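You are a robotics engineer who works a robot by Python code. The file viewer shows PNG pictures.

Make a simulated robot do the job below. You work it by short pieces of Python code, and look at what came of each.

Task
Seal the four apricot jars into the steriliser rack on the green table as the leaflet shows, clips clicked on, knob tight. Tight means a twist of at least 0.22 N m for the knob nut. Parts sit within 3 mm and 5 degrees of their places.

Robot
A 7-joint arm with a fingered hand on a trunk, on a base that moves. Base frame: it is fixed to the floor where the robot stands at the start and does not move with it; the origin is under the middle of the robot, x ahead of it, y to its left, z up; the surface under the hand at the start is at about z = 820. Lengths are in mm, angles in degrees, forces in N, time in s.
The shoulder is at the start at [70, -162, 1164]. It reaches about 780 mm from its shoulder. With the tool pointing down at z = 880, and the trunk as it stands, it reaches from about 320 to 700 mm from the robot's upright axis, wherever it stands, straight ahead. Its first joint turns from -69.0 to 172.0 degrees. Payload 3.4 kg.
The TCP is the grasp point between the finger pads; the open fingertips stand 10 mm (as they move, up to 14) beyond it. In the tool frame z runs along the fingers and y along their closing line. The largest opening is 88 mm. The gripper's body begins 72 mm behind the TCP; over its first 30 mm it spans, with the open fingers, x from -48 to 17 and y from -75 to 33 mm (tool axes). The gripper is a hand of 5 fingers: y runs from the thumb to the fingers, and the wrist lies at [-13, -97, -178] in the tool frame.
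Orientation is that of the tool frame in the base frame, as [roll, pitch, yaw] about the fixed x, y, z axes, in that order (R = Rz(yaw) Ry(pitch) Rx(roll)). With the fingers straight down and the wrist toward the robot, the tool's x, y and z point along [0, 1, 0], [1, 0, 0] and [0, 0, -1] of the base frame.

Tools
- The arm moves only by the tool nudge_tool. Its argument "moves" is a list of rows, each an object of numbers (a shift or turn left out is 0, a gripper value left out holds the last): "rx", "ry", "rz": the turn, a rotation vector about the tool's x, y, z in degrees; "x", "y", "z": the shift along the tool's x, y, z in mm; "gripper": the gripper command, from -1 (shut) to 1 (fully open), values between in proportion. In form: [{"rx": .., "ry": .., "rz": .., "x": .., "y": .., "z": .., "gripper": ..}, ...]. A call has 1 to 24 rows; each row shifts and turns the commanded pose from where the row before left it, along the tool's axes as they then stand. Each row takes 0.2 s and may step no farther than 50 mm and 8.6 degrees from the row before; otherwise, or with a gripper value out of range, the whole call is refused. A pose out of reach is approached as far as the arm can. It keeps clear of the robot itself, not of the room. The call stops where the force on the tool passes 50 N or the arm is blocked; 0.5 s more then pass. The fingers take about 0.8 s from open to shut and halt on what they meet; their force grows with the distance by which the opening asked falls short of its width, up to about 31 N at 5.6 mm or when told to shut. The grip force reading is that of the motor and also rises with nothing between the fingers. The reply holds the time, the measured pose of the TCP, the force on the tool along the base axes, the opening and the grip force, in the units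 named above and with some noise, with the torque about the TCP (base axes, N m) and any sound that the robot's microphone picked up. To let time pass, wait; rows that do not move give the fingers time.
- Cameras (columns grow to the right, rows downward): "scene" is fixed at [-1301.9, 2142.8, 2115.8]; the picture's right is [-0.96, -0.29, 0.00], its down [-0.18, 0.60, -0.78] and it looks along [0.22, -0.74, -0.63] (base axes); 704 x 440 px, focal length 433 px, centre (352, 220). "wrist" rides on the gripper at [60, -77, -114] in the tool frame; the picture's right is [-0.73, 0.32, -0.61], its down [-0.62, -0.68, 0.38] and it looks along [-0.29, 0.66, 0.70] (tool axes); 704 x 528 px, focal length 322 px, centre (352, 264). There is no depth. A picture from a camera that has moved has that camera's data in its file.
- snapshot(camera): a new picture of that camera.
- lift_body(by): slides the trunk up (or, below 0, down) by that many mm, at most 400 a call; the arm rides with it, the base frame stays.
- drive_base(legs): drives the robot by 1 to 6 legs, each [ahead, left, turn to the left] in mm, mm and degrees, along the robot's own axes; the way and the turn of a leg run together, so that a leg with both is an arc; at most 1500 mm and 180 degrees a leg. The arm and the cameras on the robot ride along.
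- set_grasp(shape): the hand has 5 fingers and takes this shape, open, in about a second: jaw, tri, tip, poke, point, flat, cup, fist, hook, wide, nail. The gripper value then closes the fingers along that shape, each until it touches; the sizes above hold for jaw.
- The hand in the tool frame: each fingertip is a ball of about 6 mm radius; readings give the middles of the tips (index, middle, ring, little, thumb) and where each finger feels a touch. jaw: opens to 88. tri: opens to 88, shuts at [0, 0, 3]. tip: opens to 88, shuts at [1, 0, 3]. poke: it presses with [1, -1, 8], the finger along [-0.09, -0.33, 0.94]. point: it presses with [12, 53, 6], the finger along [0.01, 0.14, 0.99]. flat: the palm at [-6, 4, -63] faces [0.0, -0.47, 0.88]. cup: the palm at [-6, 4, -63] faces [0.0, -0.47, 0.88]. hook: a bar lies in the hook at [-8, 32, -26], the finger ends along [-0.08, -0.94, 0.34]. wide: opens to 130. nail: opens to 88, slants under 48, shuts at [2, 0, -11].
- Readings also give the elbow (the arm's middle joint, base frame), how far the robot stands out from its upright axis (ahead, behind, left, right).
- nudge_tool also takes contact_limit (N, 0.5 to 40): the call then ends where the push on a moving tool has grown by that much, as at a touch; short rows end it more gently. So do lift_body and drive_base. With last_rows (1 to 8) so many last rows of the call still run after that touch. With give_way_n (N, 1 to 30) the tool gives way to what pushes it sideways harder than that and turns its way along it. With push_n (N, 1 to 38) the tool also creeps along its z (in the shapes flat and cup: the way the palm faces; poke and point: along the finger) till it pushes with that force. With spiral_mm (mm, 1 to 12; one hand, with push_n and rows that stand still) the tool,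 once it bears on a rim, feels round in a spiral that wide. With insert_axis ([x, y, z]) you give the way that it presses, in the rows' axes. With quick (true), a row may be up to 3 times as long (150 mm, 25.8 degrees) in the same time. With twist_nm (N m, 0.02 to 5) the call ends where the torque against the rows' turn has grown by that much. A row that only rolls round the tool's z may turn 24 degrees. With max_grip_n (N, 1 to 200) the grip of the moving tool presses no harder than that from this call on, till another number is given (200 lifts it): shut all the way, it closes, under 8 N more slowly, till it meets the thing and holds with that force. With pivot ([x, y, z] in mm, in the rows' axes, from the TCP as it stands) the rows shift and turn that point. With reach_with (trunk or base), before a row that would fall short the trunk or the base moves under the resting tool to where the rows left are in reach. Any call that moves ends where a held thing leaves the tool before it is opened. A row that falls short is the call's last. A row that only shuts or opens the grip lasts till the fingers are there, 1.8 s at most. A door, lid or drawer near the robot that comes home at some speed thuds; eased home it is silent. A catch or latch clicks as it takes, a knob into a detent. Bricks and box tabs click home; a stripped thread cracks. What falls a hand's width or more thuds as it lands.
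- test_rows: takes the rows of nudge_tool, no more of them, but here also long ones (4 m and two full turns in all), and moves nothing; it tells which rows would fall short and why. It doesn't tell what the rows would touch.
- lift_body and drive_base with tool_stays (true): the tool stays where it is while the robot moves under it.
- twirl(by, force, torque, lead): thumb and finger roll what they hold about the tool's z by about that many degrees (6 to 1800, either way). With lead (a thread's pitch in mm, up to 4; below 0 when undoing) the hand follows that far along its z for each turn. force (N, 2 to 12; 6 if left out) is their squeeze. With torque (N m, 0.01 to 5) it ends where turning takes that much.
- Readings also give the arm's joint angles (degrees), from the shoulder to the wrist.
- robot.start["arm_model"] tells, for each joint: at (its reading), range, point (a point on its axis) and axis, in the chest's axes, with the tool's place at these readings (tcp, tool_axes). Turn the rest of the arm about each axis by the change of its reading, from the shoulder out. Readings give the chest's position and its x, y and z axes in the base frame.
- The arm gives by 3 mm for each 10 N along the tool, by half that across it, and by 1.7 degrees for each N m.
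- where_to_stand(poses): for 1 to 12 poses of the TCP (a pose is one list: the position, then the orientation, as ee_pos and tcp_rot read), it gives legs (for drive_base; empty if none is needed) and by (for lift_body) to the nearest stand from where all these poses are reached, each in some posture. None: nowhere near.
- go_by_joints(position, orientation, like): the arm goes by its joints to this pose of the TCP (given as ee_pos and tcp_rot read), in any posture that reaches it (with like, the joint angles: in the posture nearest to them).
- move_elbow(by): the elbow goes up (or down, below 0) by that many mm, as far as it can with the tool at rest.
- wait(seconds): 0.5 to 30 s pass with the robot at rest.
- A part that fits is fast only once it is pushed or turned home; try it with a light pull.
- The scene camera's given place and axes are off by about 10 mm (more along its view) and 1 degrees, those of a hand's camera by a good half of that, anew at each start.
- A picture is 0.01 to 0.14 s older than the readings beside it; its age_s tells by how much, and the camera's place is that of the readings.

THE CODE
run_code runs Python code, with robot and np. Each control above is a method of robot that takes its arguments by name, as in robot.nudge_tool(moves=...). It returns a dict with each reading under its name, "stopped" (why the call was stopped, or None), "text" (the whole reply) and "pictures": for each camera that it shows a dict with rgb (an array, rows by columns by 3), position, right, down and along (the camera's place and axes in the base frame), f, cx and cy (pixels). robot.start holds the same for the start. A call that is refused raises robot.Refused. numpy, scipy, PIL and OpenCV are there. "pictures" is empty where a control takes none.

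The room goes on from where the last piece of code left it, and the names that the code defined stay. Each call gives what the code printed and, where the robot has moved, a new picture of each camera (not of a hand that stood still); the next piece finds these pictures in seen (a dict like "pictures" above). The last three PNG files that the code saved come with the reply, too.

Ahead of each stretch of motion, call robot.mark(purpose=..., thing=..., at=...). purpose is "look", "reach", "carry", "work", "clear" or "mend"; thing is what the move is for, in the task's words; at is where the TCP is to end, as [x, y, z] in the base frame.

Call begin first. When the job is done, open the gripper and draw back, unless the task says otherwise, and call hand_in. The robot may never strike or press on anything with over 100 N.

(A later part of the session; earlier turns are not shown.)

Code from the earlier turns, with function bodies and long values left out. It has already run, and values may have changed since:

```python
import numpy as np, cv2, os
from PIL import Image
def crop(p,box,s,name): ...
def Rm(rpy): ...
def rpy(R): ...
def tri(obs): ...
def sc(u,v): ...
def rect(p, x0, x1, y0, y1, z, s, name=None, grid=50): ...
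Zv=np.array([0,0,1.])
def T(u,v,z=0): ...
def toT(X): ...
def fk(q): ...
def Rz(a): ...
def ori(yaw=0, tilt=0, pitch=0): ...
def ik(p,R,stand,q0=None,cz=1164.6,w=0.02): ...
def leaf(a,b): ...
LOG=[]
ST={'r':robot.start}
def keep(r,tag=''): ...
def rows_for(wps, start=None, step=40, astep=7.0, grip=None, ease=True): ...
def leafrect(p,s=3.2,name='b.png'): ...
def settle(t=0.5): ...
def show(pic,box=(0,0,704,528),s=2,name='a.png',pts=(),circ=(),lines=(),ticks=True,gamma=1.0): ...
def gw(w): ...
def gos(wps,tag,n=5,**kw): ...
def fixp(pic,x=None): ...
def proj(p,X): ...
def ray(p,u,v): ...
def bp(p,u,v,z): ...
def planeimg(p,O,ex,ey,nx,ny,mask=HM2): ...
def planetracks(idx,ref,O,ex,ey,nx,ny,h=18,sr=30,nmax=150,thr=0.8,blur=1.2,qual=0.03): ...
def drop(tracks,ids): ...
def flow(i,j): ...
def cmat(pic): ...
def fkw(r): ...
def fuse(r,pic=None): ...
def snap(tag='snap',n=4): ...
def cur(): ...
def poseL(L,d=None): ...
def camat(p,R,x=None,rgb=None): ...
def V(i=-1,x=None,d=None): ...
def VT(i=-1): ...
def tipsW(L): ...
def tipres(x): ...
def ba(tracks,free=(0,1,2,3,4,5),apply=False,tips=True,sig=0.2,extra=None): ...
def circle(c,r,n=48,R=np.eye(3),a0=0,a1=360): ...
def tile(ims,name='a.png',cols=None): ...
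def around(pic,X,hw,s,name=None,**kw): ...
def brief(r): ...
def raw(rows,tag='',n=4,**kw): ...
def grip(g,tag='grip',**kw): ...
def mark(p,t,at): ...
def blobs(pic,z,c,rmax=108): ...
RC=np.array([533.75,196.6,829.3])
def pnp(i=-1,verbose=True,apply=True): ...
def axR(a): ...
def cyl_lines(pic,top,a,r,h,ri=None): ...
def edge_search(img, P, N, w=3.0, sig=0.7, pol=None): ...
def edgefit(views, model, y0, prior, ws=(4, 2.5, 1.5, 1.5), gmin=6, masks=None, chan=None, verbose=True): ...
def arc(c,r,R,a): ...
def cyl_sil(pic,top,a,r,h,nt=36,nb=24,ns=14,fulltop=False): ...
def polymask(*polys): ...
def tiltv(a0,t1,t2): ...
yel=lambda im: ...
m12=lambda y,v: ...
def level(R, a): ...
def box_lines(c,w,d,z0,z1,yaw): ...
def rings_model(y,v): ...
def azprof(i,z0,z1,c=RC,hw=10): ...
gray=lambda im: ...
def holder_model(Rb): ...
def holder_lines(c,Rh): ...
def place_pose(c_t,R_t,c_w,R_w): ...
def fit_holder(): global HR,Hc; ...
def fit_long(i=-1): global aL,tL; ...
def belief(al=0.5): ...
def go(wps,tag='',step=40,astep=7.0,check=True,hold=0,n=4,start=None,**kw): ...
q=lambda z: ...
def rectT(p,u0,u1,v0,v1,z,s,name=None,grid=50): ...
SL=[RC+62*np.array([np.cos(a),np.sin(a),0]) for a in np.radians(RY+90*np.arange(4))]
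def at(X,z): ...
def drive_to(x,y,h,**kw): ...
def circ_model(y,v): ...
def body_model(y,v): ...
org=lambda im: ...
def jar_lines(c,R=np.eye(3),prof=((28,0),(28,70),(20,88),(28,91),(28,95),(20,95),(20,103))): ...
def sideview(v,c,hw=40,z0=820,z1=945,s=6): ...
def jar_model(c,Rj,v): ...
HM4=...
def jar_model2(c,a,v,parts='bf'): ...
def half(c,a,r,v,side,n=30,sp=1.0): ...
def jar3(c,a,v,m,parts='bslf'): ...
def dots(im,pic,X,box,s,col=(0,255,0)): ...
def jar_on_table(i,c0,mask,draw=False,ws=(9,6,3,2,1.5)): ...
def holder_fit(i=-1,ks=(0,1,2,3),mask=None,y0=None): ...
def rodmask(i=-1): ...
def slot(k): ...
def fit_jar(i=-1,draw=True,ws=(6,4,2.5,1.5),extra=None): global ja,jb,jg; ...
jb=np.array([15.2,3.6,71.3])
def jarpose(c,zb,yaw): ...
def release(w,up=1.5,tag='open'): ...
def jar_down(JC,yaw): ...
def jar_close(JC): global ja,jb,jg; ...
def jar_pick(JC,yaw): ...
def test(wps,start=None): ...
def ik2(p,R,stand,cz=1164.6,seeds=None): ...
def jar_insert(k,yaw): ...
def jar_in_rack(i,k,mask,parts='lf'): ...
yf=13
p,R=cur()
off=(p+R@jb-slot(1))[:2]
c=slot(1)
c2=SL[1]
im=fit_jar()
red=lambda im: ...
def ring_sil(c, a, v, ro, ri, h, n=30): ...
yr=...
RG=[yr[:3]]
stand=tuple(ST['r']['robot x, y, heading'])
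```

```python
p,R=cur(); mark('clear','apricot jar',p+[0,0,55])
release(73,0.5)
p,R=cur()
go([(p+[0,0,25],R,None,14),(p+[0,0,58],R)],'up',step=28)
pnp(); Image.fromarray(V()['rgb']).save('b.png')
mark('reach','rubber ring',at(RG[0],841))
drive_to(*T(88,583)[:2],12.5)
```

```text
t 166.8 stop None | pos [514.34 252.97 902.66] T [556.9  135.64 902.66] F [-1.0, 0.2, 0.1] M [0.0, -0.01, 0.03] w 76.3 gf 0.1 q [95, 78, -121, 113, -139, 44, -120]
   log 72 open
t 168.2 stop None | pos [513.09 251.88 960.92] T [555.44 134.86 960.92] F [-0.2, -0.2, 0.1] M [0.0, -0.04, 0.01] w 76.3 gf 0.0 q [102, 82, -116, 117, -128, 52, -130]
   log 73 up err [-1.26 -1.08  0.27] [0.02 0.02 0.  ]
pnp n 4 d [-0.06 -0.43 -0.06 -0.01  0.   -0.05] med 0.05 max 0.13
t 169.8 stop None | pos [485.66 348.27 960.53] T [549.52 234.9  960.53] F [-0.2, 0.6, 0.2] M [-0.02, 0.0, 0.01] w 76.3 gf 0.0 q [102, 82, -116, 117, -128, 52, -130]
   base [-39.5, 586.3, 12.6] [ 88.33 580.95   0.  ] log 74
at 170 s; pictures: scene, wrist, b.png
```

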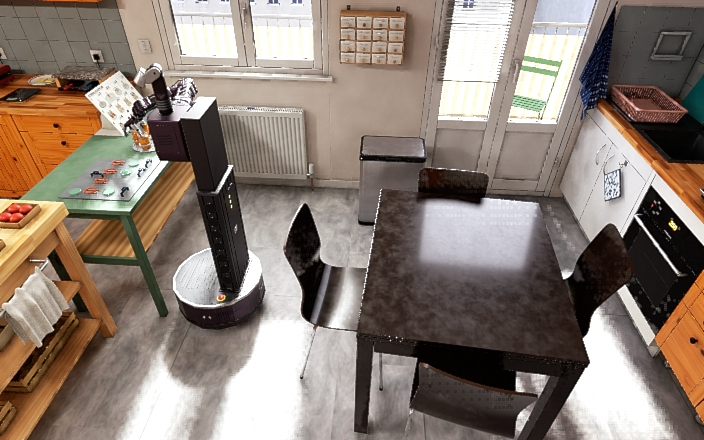

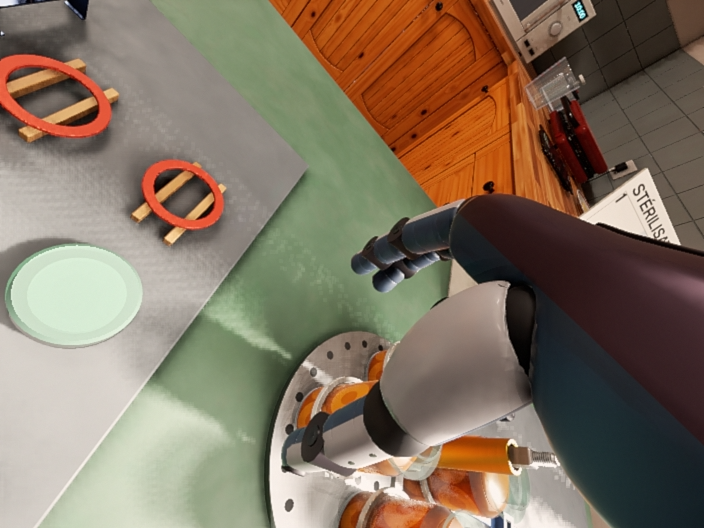

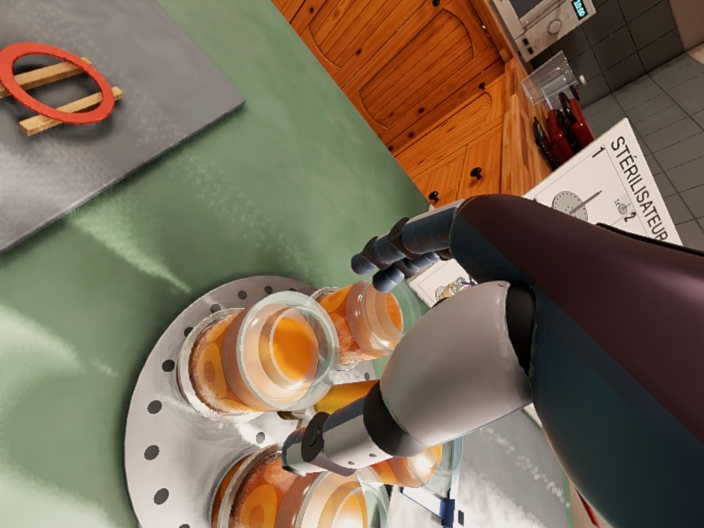

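```python
RS=yr[3:6].copy()
def ring_on_table(i,c0,mask=HM4,ws=(7,5,3,2,1.5),free=False):
    if free: return edgefit([V(i)],lambda y,v:ring_sil(y[:3],Zv,v,*y[3:6]),[*c0,*RS],[4,4,1,1,1,1],chan=red,gmin=8,ws=ws,masks=[mask])
    return edgefit([V(i)],lambda y,v:ring_sil(y[:3],Zv,v,*RS),c0,[4,4,1.5],chan=red,gmin=8,ws=ws,masks=[mask])
Rg=ori(-46,0); c=RG[0]
go([(at(c,895)+T(-10,-10),Rg,gw(70)),(at(c,872),Rg)],'over ring',step=25)
y=edgefit([V(i) for i in (-1,74,73,69,34)],lambda y,v:ring_sil(y[:3],Zv,v,*y[3:6]),[*c,*RS],[4,4,1,1,1,1],chan=red,gmin=8,ws=(5,3,2,1.5),masks=[HM4]*5)
y=ring_on_table(-1,c,free=True)
box=(210,260,400,450); tile([dots(show(V(),box,4.5,None),V(),ring_sil(y[:3],Zv,V(),*y[3:6])[0],box,4.5)])
```

```text
t 173.2 stop None | pos [553.15 459.44 871.86] T [639.48 328.83 871.86] F [-0.1, -0.3, 0.0] M [0.02, -0.01, 0.0] w 69.1 gf 0.1 q [92, 37, -125, 90, -124, 74, -54]
   log 75 over ring err [-0.76 -2.5  -0.14] [ 0.22 -0.06  0.1 ]
fit [553.44, 461.78, 837.75, 28.58, 20.45, 0.69] sd [0.03, 0.02, 0.07, 0.04, 0.04, 0.13] n 561 med 0.47
fit [553.51, 462.76, 838.48, 28.2, 20.52, 0.01] sd [0.05, 0.59, 0.96, 0.2, 0.16, 0.23] n 110 med 0.24
at 173 s; pictures: scene, wrist, a.png
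```

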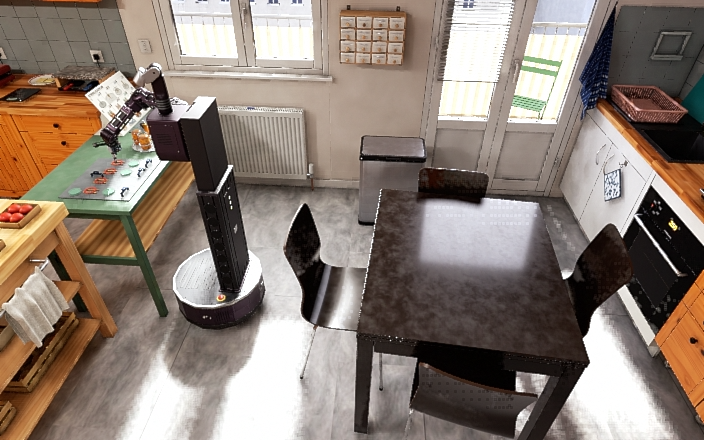

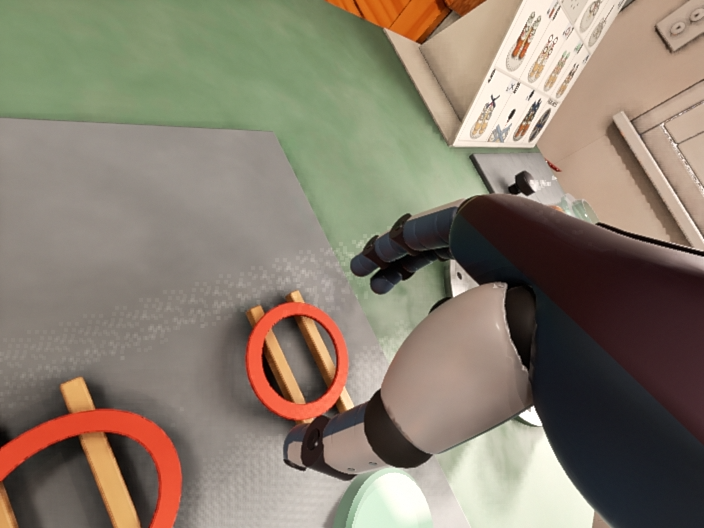

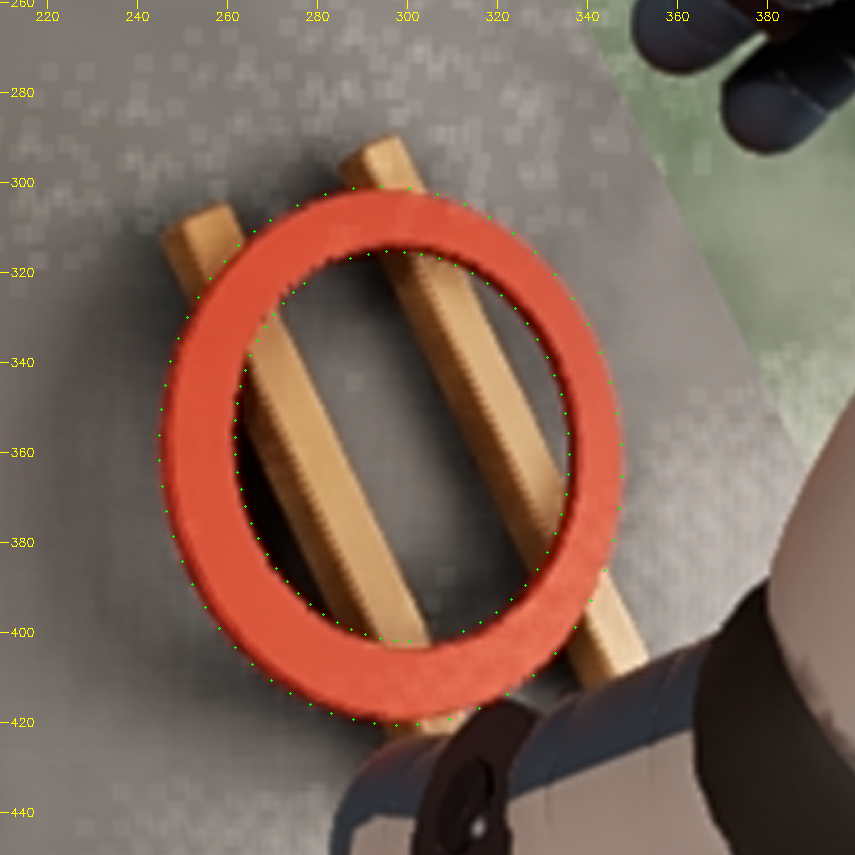

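```python
red2=lambda im:np.stack([(im[...,0]-im[...,1]),0.4*im[...,0]],-1)
def ring_top(c,a,ro,ri,n=60):
    R=axR(a); an=np.linspace(0,2*np.pi,n,endpoint=False); o=[arc(c,ro,R,an),arc(c,ri,R,an)]
    return np.vstack([x[0] for x in o]),np.vstack([x[1] for x in o])
y=edgefit([V(i) for i in (75,74,73,69,34)],lambda y,v:ring_top(y[:3],Zv,*y[3:5]),[553.5,462.3,838.5,28,21],[4,4,2,1,1],chan=red2,gmin=8,ws=(3,2,1.5),masks=[HM4]*5); RS=y[3:5].copy(); RZ=y[2]
def ring_on_table(i,c0,mask=HM4,ws=(7,5,3,2,1.5),sz=0.5):
    return edgefit([V(i)],lambda y,v:ring_top(y[:3],Zv,*RS),at(c0,RZ),[4,4,sz],chan=red2,gmin=8,ws=ws,masks=[mask])
c=ring_on_table(-1,y); ring_on_table(-1,y,sz=5)
pg=at(c,RZ+2.4)+0.3*Rg[:,1]
go([(pg+[0,0,12],Rg),(pg,Rg,None,4)],'at ring',step=12,contact_limit=4)
c=ring_on_table(-1,c,sz=3); p,R=cur(); print('ring in tool',R.T@(c-p),ST['r']['fingertips'])
box=(240,230,430,450); tile([dots(show(V(),box,4.5,None),V(),ring_top(c,Zv,*RS)[0],box,4.5)])
```

```text
fit [553.67, 461.89, 837.24, 28.4, 20.97] sd [0.03, 0.02, 0.03, 0.02, 0.02] n 573 med 0.37
fit [553.46, 461.84, 837.2] sd [0.04, 0.09, 0.15] n 111 med 0.28
fit [553.46, 461.84, 837.2] sd [0.04, 0.09, 0.16] n 111 med 0.28
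t 175.1 stop None | pos [554.35 460.83 840.62] T [640.95 329.92 840.62] F [-0.1, -0.1, 0.4] M [0.04, -0.01, -0.01] w 69.1 gf 0.0 q [88, 35, -125, 85, -126, 71, -53]
   log 76 at ring err [ 0.68 -0.8   0.99] [ 0.18 -0.06  0.05]
fit [553.25, 461.77, 837.98] sd [0.05, 0.12, 0.17] n 87 med 0.41
ring in tool [-0.15 -1.43  2.65] [[7.5, 40.8, 2.8], [-7.2, 40.4, 2.8], [-21.2, -5.6, -47.5], [-31.4, -5.8, -52.2], [-0.4, -41.9, 1.7]]
at 175 s; pictures: scene, wrist, a.png
```

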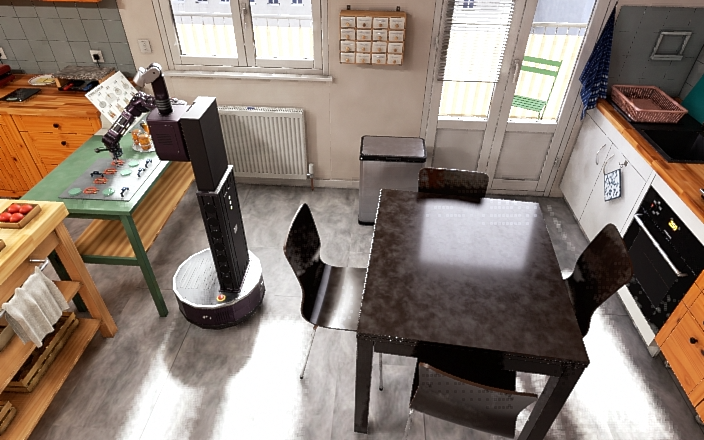

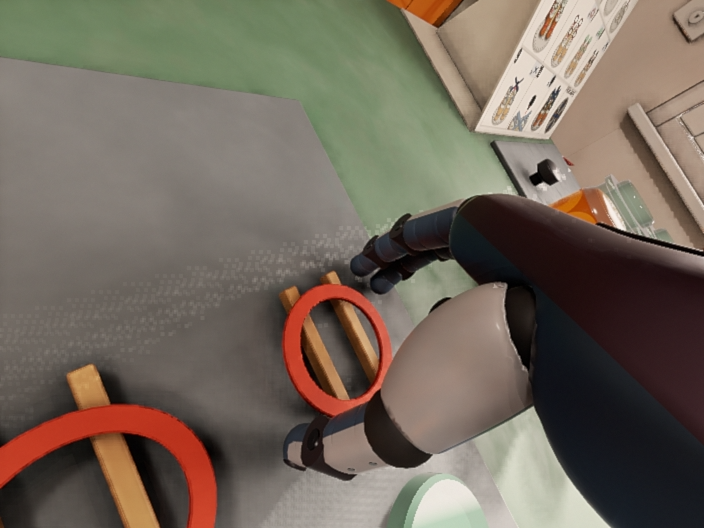

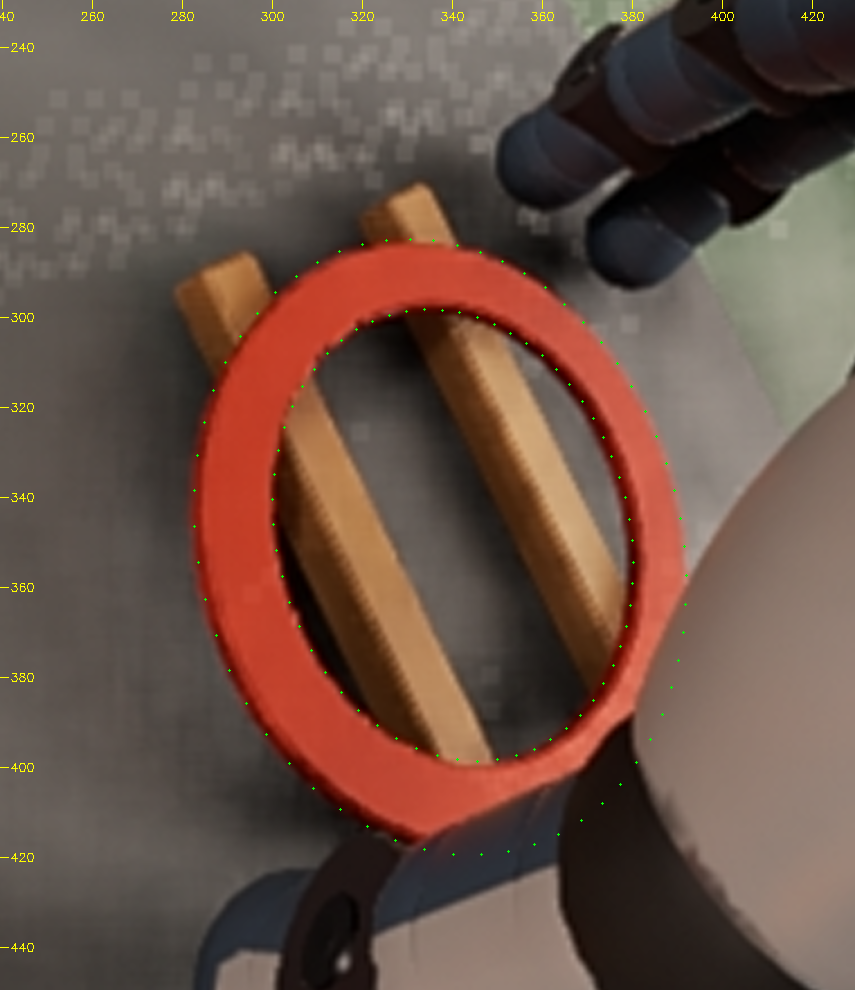

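```python
p,R=cur(); gc=R.T@(c-p); ga=R.T@Zv
r=grip(-1,'grip ring',max_grip_n=5); ST['tgt']=None
HM6=cv2.dilate(polymask([(345,262),(400,222),(470,190),(704,220),(704,528),(600,528),(535,405),(400,468),(294,445),(293,410),(312,395),(366,393),(380,380),(400,320),(400,295),(372,300)]),np.ones((3,3),np.uint8))
def fit_ring(i=-1,ws=(6,4,2.5,1.5,1.5)):
    global gc,ga
    a_=ga.copy(); v=VT(i)
    y=edgefit([v],lambda y,v:ring_top(y[:3],tiltv(a_,*y[3:5]),*RS),[*gc,0,0],[2,2,1,4,4],chan=red2,gmin=8,ws=ws,masks=[HM6|rodmask_front(i)])
    gc=y[:3]; ga=tiltv(a_,*y[3:5]); p,R=poseL(LOG[i]); print('ring tool',gc,ga*57.3,'| world',p+R@gc,R@ga*57.3)
    box=(260,245,430,440); return dots(show(v,box,4.5,None),v,ring_top(gc,ga,*RS)[0],box,4.5)
def rodmask_front(i=-1):
    v=V(i); p,R=poseL(LOG[i]); z0=max(876,p[2]-3)
    m=np.zeros((528,704),np.uint8)
    if z0>981 or np.linalg.norm(p[:2]-RC[:2])>150: return m
    pts=np.vstack([circle(at(RC,z),r_,16) for z,r_ in ((z0,11 if z0<956 else 7.5),(max(956,z0),11 if z0<956 else 7.5),(981,5))]); pts=pts[((pts-v['position'])@v['along'])>10]
    if len(pts)>3: cv2.fillConvexPoly(m,cv2.convexHull(np.clip(proj(v,pts),-3000,3000).astype(np.int32)),1)
    return cv2.dilate(m,np.ones((5,5),np.uint8))
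tile([fit_ring()])
```

```text
t 176.5 stop None | pos [554.19 461.05 840.66] T [640.85 330.18 840.66] F [-0.4, -0.2, 0.0] M [-0.02, 0.01, 0.01] w 50.4 gf 5.0 q [88, 35, -125, 85, -126, 71, -53]
    mean force : [0.11, 0.09, -0.04]
    touch : [[6.2, 27.0, 3.0], [-6.2, 26.3, 2.9], None, None, [-0.8, -27.6, 3.4]]
   log 77 grip ring
   tips [[6.7, 30.7, 2.4], [-6.4, 32.3, 3.8], [-21.5, -5.9, -48.7], [-29.5, -6.1, -54.4], [0.3, -31.7, 2.8]]
fit [-1.17, 0.46, 2.24, -1.38, 0.6] sd [0.13, 0.17, 0.28, 0.27, 0.26] n 87 med 0.47
ring tool [-1.17  0.46  2.24] [  1.54   0.51 -57.28] | world [553.68 459.92 838.42] [ 1.42  0.51 57.28]
at 176 s; pictures: scene, wrist, a.png
```

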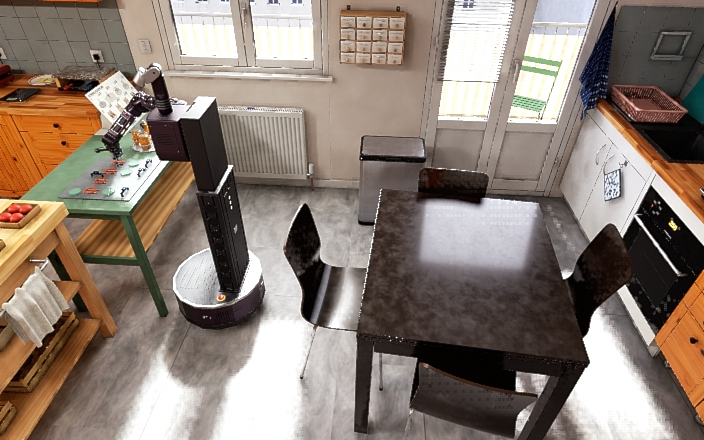

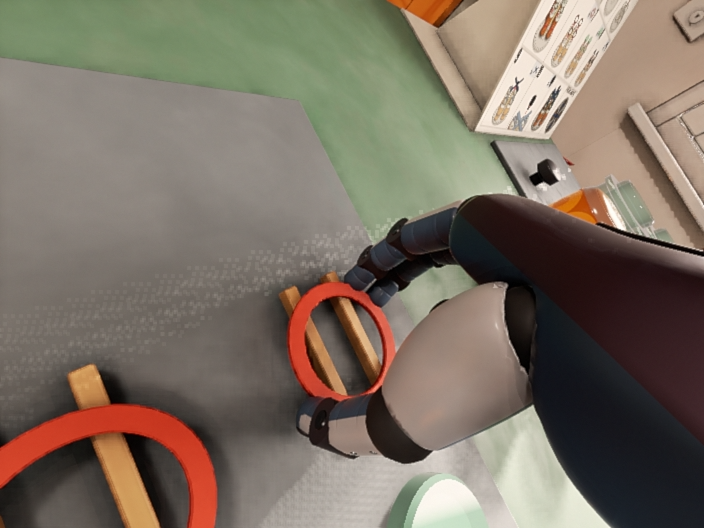

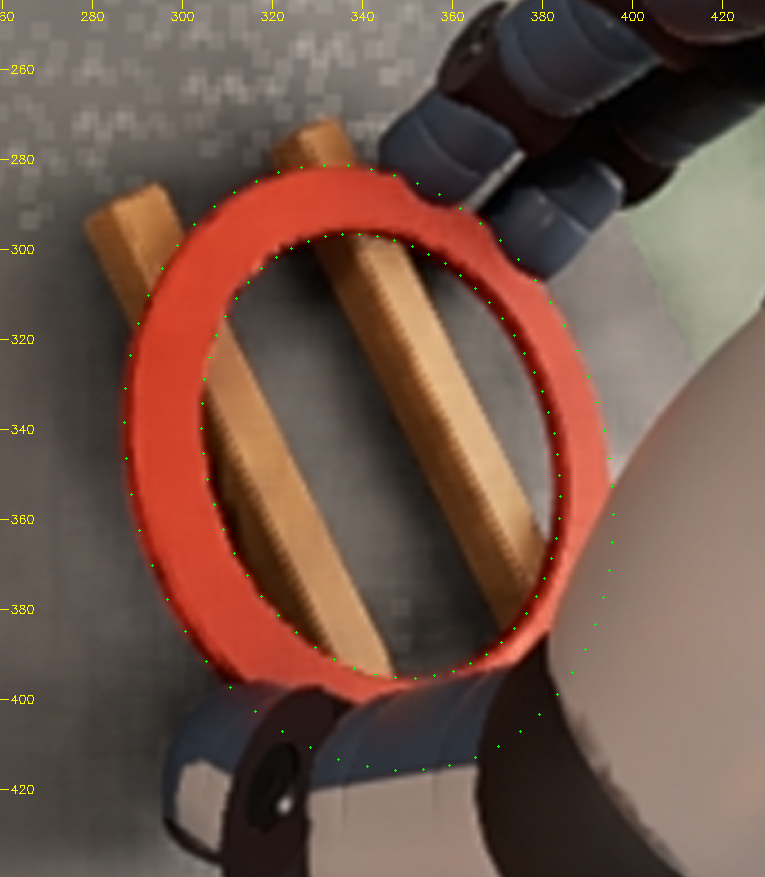

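```python
def ringpose(c,z,yaw):
    R=level(ori(yaw,0),ga); return at(c,z)-R@gc,R
JP=[SL[k].copy() for k in range(4)]
mark('carry','rubber ring',at(JP[3],930))
p,R=cur(); yf=-28
go([(p+[0,0,14],R,None,7),(p+[0,-8,70],R),ringpose(T(630,170),996,-36),ringpose(JP[3]+T(25,12),996,yf),ringpose(JP[3],968,yf),(*ringpose(JP[3],942,yf),None,14)],'ring over jar',step=40)
pnp(); im=fit_ring()
NP=((29,90),(29,95),(20,95),(20,102.5),(16.5,102.5))
tile([im,show(V(),(260,245,430,440),4.5,None,lines=jar_lines(JP[3],prof=NP))])
tile([show(V(51),(0,30,270,290),3,None,lines=jar_lines(np.array([623.5,572.8,829]),prof=NP)),show(V(58),(20,20,290,280),3,None,lines=jar_lines(np.array([603,664.3,829]),prof=NP))],'b.png')
```

```text
t 180.8 stop None | pos [555.77 142.11 944.99] T [573.36  18.45 944.99] F [-0.1, -0.4, -0.2] M [-0.06, 0.0, -0.02] w 50.0 gf 4.7 q [104, 79, -123, 75, -112, 43, -127]
    touch : [[7.3, 26.0, 2.4], [-5.7, 27.2, 2.5], None, None, [-1.3, -26.6, 3.2]]
   log 78 ring over jar err [1.7  2.91 0.73] [-0.31  0.12 -0.24]
pnp n 3 d [-0.08 -1.03  0.48 -0.01 -0.02  0.03] med 0.05 max 0.05
fit [-1.21, 0.31, 3.09, 1.61, 0.11] sd [0.13, 0.16, 0.26, 0.26, 0.24] n 86 med 0.24
ring tool [-1.21  0.31  3.09] [ -0.07   0.63 -57.3 ] | world [555.46 139.91 942.35] [-0.56 -1.16 57.29]
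at 181 s; pictures: scene, wrist, a.png, b.png
```

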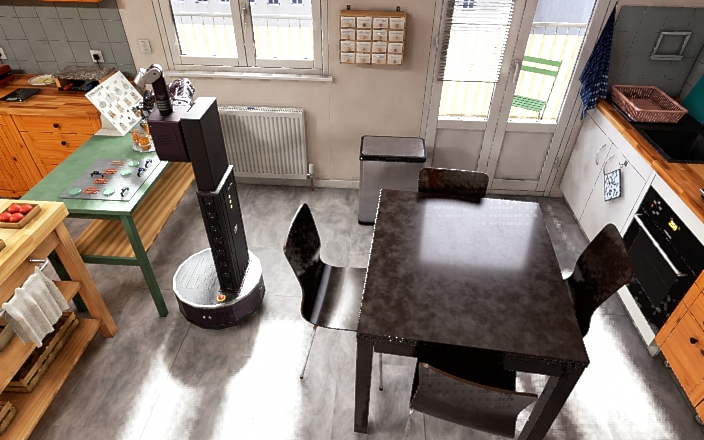

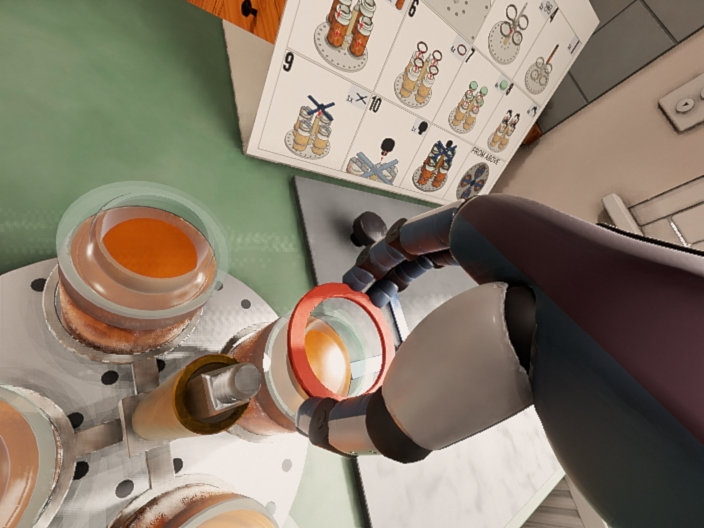

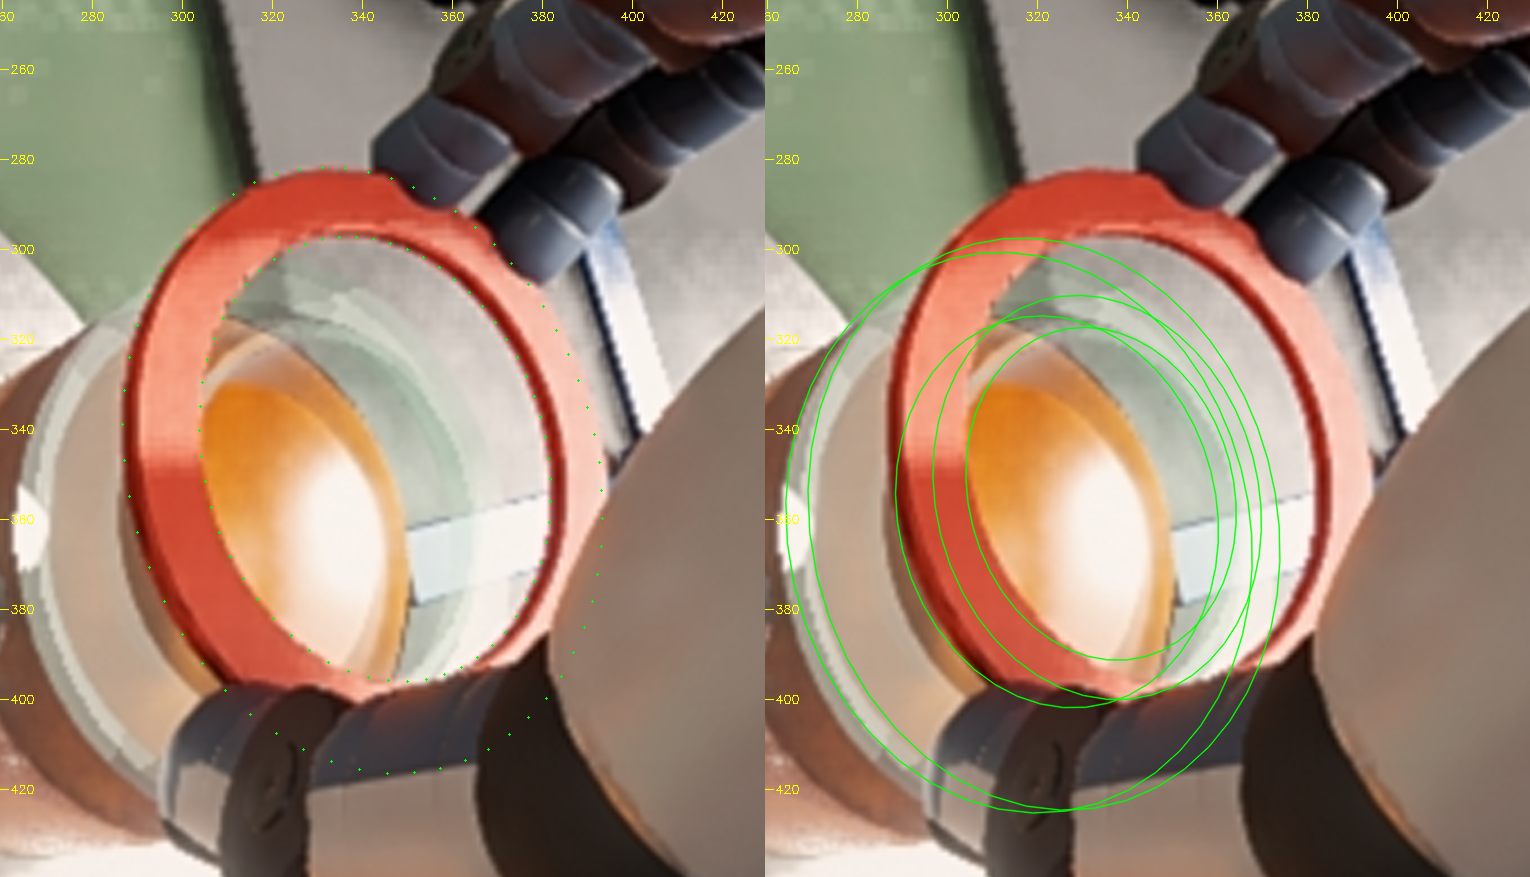

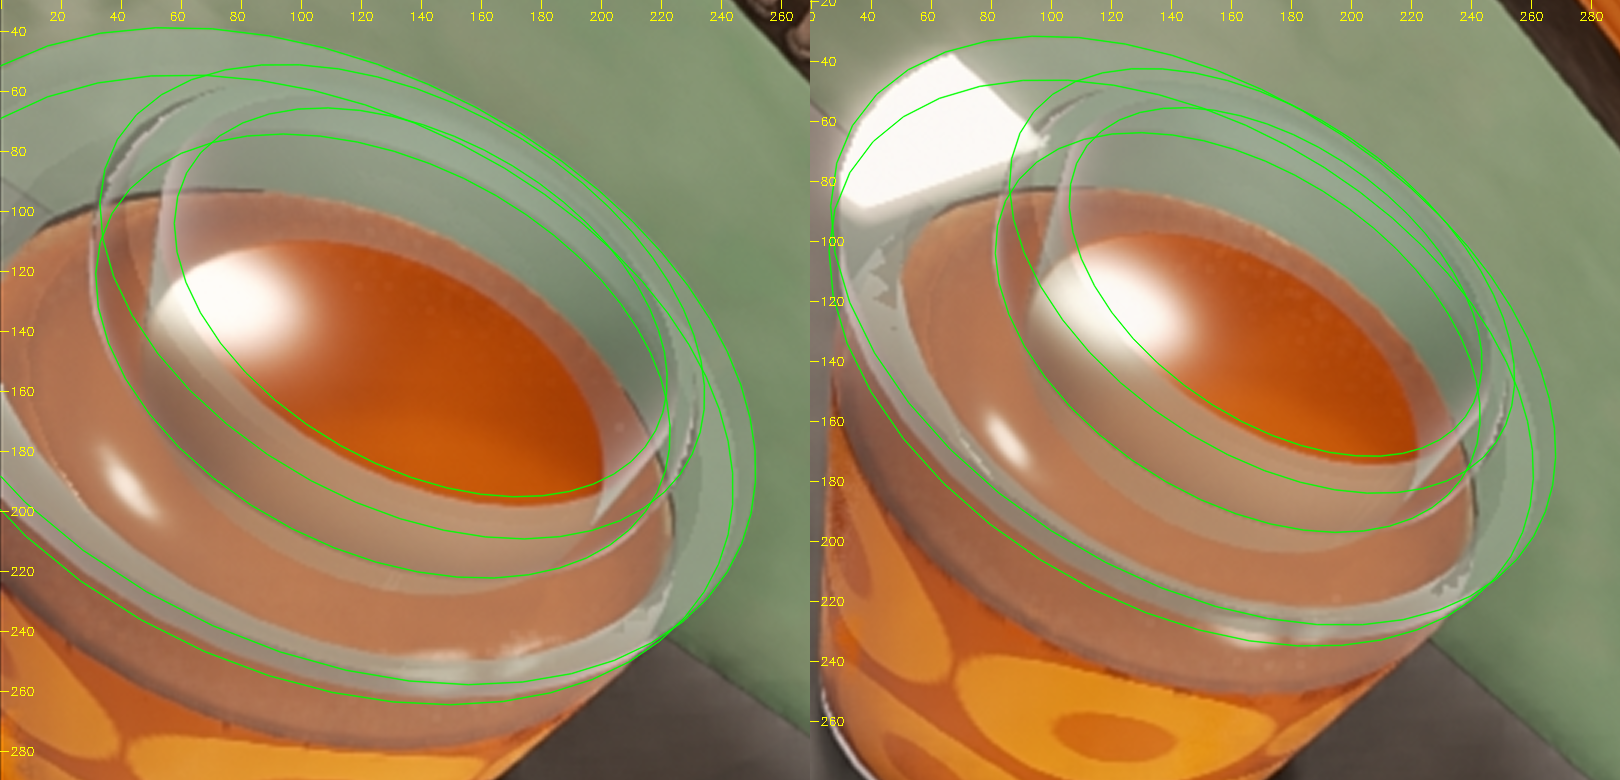

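```python
JT=np.array([28.5,74,29,90.3,20,94.0])
def jar_top(c,v,m=None,far=True):
    m=JT if m is None else m
    o=[half(c+Zv*m[1],Zv,m[0],v,'near',30,0.95),half(c+Zv*m[3],Zv,m[2],v,'near',36,1.0),half(c+Zv*m[5],Zv,m[4],v,'near',20,0.8)]
    if far: o.append(half(c+Zv*m[5],Zv,m[2],v,'far',36))
    return np.vstack([x[0] for x in o]),np.vstack([x[1] for x in o])
# calibrate on table views
for i in (42,51,58,67,50,57,66):
    c0={42:[403.1,612.4],51:[644,481.4],58:[623.7,572.9],67:[603.1,664.3],50:[643.1,480.6],57:[623,572.1],66:[602.9,664.3]}[i]
    y=edgefit([V(i)],lambda y,v:jar_top(np.array([y[0],y[1],829]),v,y[2:]),[*c0,*JT],[.15,.15,.05,1,.3,1,.5,1],gmin=3,masks=[HM4],ws=(3,2,1.5),verbose=False); print(i,y)
```

```text
42 [403.16 612.47  28.51  74.47  28.84  91.03  19.97  94.56]
51 [644.04 481.42  28.51  74.06  28.9   91.21  19.89  94.54]
58 [623.74 572.98  28.52  73.95  28.82  91.02  20.13  94.75]
67 [603.12 664.32  28.52  75.27  28.76  90.69  19.97  94.3 ]
50 [643.47 481.09  28.54  73.76  28.77  91.29  20.2   95.32]
57 [623.46 572.84  28.53  73.9   28.74  91.11  20.22  95.29]
66 [602.87 664.29  28.53  73.94  28.91  90.94  20.34  95.  ]
at 181 s; pictures: none, as the robot has not moved
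```

```python
JT=np.array([28.5,74,28.85,91.05,20.05,94.7])
def ringmask(i=-1,grow=3):
    v=VT(i); R=axR(ga); m=np.zeros((528,704),np.uint8)
    for dz in (-1.2,1.2):
        t=np.zeros_like(m); cv2.fillPoly(t,[np.round(proj(v,circle(gc+dz*ga,RS[0],R=R))).astype(np.int32)],1); cv2.fillPoly(t,[np.round(proj(v,circle(gc+dz*ga,RS[1],R=R))).astype(np.int32)],0); m|=t
    return cv2.dilate(m,np.ones((2*grow+1,2*grow+1),np.uint8))
def fit_top(k,mask,i=-1,sig=1.2,box=(225,245,430,450)):
    y=edgefit([V(i)],lambda y,v:jar_top(y,v),JP[k],[sig,sig,.25],gmin=3,masks=[mask],ws=(4,3,2,1.5))
    Q,N,ok=ST['obs'][0]; im=dots(show(V(i),box,4,None),V(i),jar_top(y,V(i))[0][ok],box,4); print('jar',k,y,'vs nominal',y-SL[k]); return y,im
y,im=fit_top(3,HM6|ringmask()|rodmask_front()); tile([im])
y0_,im0=fit_top(0,HM6|rodmask(),box=(40,170,245,375)); tile([im,im0])
```

```text
fit [553.22, 138.37, 829.14] sd [0.1, 0.11, 0.21] n 41 med 0.88
jar 3 [553.22 138.37 829.14] vs nominal [-0.77  0.38 -0.16]
fit [591.58, 215.92, 829.6] sd [0.04, 0.03, 0.1] n 120 med 0.23
jar 0 [591.58 215.92 829.6 ] vs nominal [-0.77 -0.92  0.3 ]
at 181 s; pictures: a.png
```

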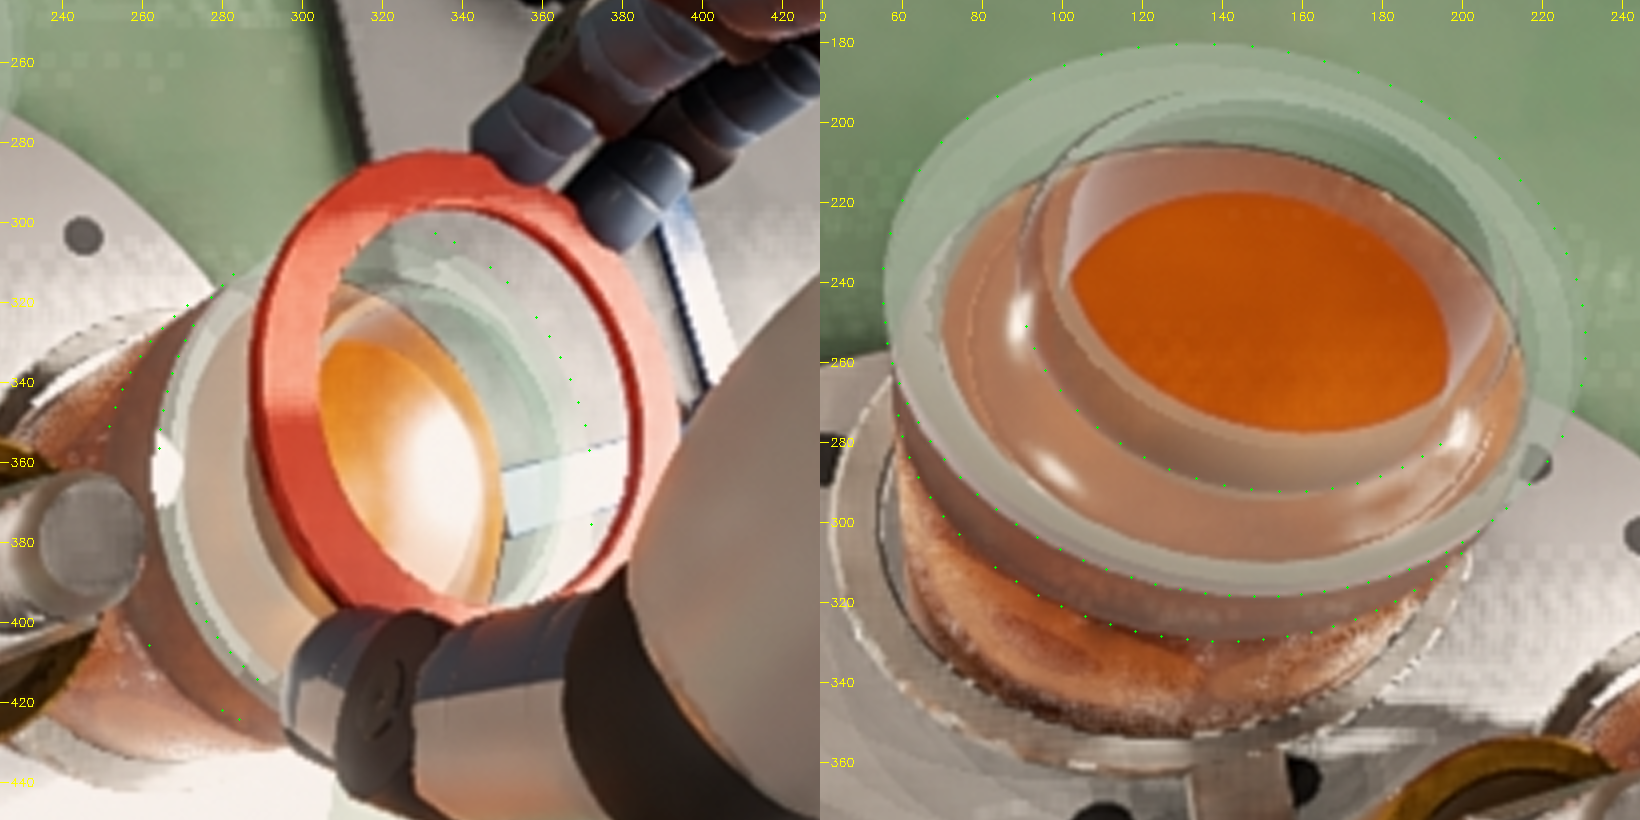

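```python
JP[3]=y.copy(); JP[0]=y0_.copy()
def ring_set(k,yaw,tol=0.9):
    for it in range(2):
        p,R=cur(); off=(p+R@gc-JP[k])[:2]
        if np.linalg.norm(off)<tol and it>0: break
        go([ringpose(JP[k],935.5,yaw)],'centre',step=4,start=belief(0.3 if it==0 else 0.0),hold=1)
        pnp(); fit_ring(); p,R=cur(); print('offset',(p+R@gc-JP[k]))
        if np.linalg.norm((p+R@gc-JP[k])[:2])<1.6: break
    r=go([ringpose(JP[k],932.5,yaw),(*ringpose(JP[k],926,yaw),None,1.7)],'ring down',step=3,contact_limit=2,hold=2,start=belief(0.2))
    pnp(); im=fit_ring(); p,R=cur(); print('offset',(p+R@gc-JP[k])); return im
tile([ring_set(3,yf)])
```

```text
t 181.7 stop None | pos [552.37 139.65 939.96] T [569.5   16.79 939.96] F [0.4, 0.9, 0.1] M [-0.01, 0.01, -0.02] w 50.1 gf 5.1 q [103, 79, -124, 76, -113, 42, -127]
    touch : [[6.4, 25.5, 2.4], [-6.0, 26.6, 2.9], None, None, [-1.3, -27.3, 3.4]]
   log 79 centre err [-1.12  0.05  1.37] [ 0.2  -0.03  0.33]
pnp n 3 d [-0.16  0.15 -0.41  0.03 -0.05 -0.04] med 0.09 max 0.15
fit [-1.3, 0.42, 3.29, -0.18, -0.08] sd [0.13, 0.17, 0.27, 0.27, 0.24] n 88 med 0.26
ring tool [-1.3   0.42  3.29] [  0.11   0.55 -57.3 ] | world [552.01 138.45 936.26] [-0.07 -0.04 57.3 ]
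offset [ -1.21   0.08 107.11]
t 183.8 stop stopped in row 8: the force on the tool changed by as much as was asked; the commanded pose now lies on the row's line, as far along as the tool got | pos [553.88 140.45 930.42] T [571.15  17.24 930.42] F [0.0, 0.4, 1.4] M [0.01, 0.02, 0.01] w 49.5 gf 4.1 q [101, 78, -124, 74, -113, 41, -126]
    mean force : [-0.91, 0.58, 1.41]
    touch : [[6.9, 26.2, 3.1], [-6.3, 27.6, 3.3], None, None, [-1.1, -28.3, 3.6]]
    stopped in row 8 : the force on the tool changed by as much as was asked; the commanded pose now lies on the row's line, as far along as the tool got
   log 80 ring down err [0.45 0.72 1.13] [ 0.13  0.03 -0.14]
pnp n 3 d [-0.38 -0.81  0.02 -0.02  0.   -0.04] med 0.03 max 0.07
fit [-1.76, 0.11, 2.91, -1.84, -0.33] sd [0.15, 0.2, 0.32, 0.3, 0.28] n 77 med 0.31
ring tool [-1.76  0.11  2.91] [  1.94   0.22 -57.27] | world [552.79 138.04 927.52] [ 0.61  1.66 57.27]
offset [-0.43 -0.34 98.37]
at 184 s; pictures: scene, wrist, a.png
```

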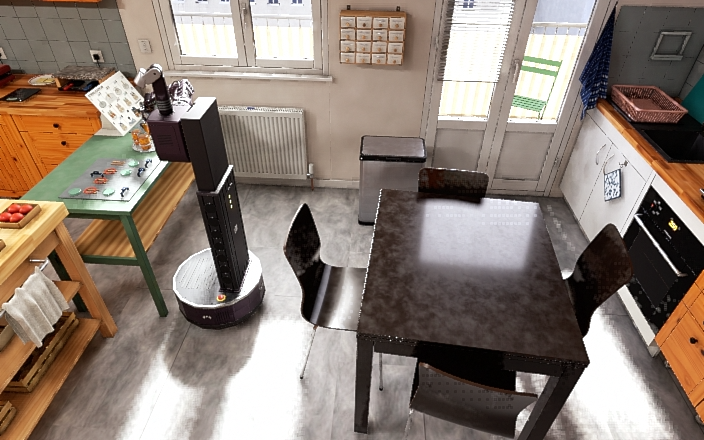

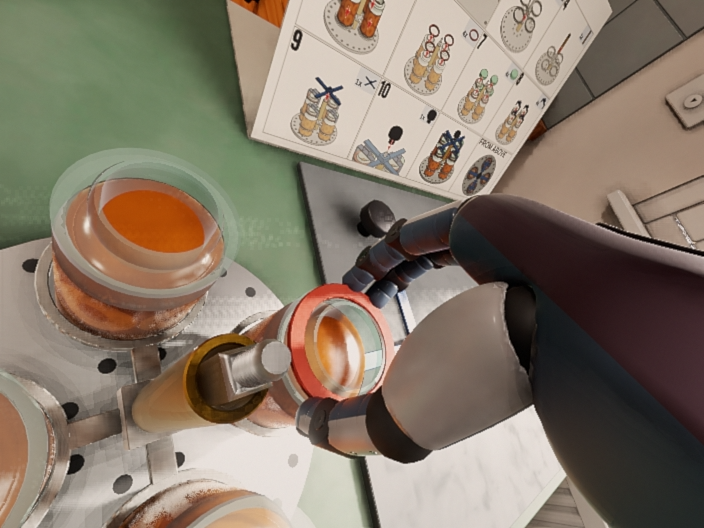

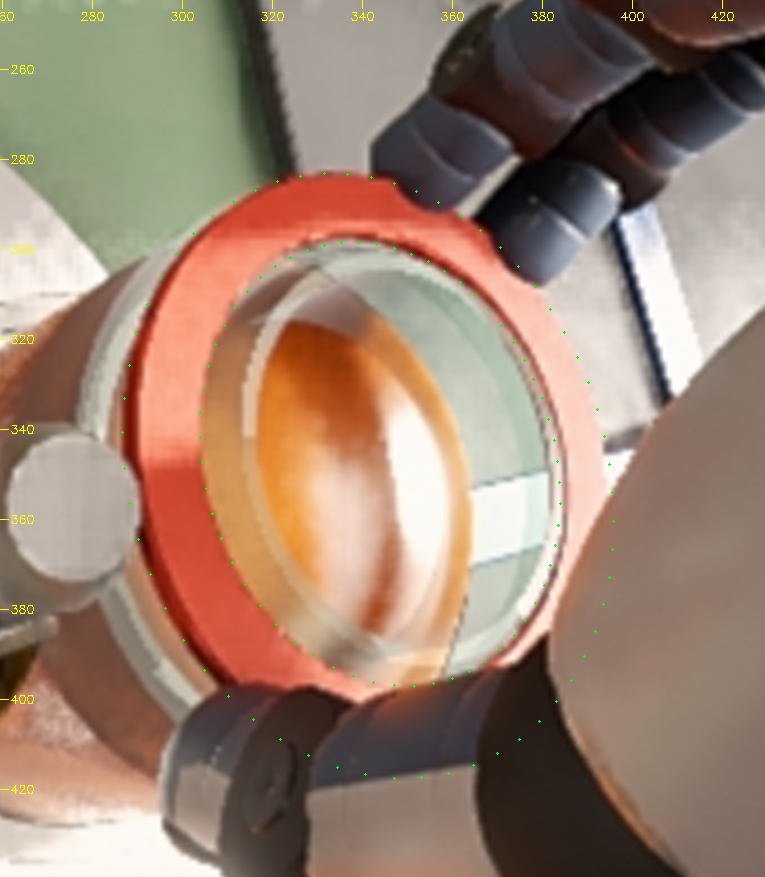

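```python
def ring_leave(k,z=965):
    p,R=cur(); mark('clear','rubber ring',at(p,z))
    raw([{'gripper':gw(68)}],'open'); ST['tgt']=None
    p,R=cur(); go([(p+[0,0,12],R,None,12),(at(p,z),R)],'up',step=25); pnp()
    y=edgefit([V()],lambda y,v:ring_top(y[:3],tiltv(Zv,*y[3:5]),*RS),[*JP[k][:2],925,0,0],[1.5,1.5,2,4,4],chan=red2,gmin=8,ws=(5,3,2,1.5),masks=[HM4|rodmask()]); print('ring on jar',y[:3]-JP[k],y[3:])
    box=(225,265,400,450); return dots(show(V(),box,4.5,None),V(),ring_top(y[:3],tiltv(Zv,*y[3:5]),*RS)[0],box,4.5)
tile([ring_leave(3)])
```

```text
t 185.2 stop None | pos [554.34 140.3  930.18] T [571.56  16.99 930.18] F [-0.1, 1.0, 0.6] M [-0.03, 0.0, 0.0] w 70.3 gf 0.1 q [101, 78, -124, 74, -113, 41, -126]
    mean force : [-0.34, -0.05, 0.11]
   log 81 open
t 186.2 stop None | pos [553.56 139.94 965.38] T [570.73  16.81 965.38] F [-0.7, -0.7, -0.5] M [-0.04, 0.03, 0.01] w 70.3 gf 0.1 q [105, 80, -122, 76, -113, 46, -129]
   log 82 up err [-0.78 -0.36  0.38] [ 0.02  0.05 -0.01]
pnp n 4 d [-0.26 -0.36 -0.27  0.01 -0.02  0.01] med 0.18 max 0.83
fit [552.8, 137.61, 925.17, -0.81, 0.6] sd [0.07, 0.16, 0.3, 0.29, 0.28] n 109 med 0.18
ring on jar [-0.42 -0.77 96.03] [-0.81  0.6 ]
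at 186 s; pictures: scene, wrist, a.png
```

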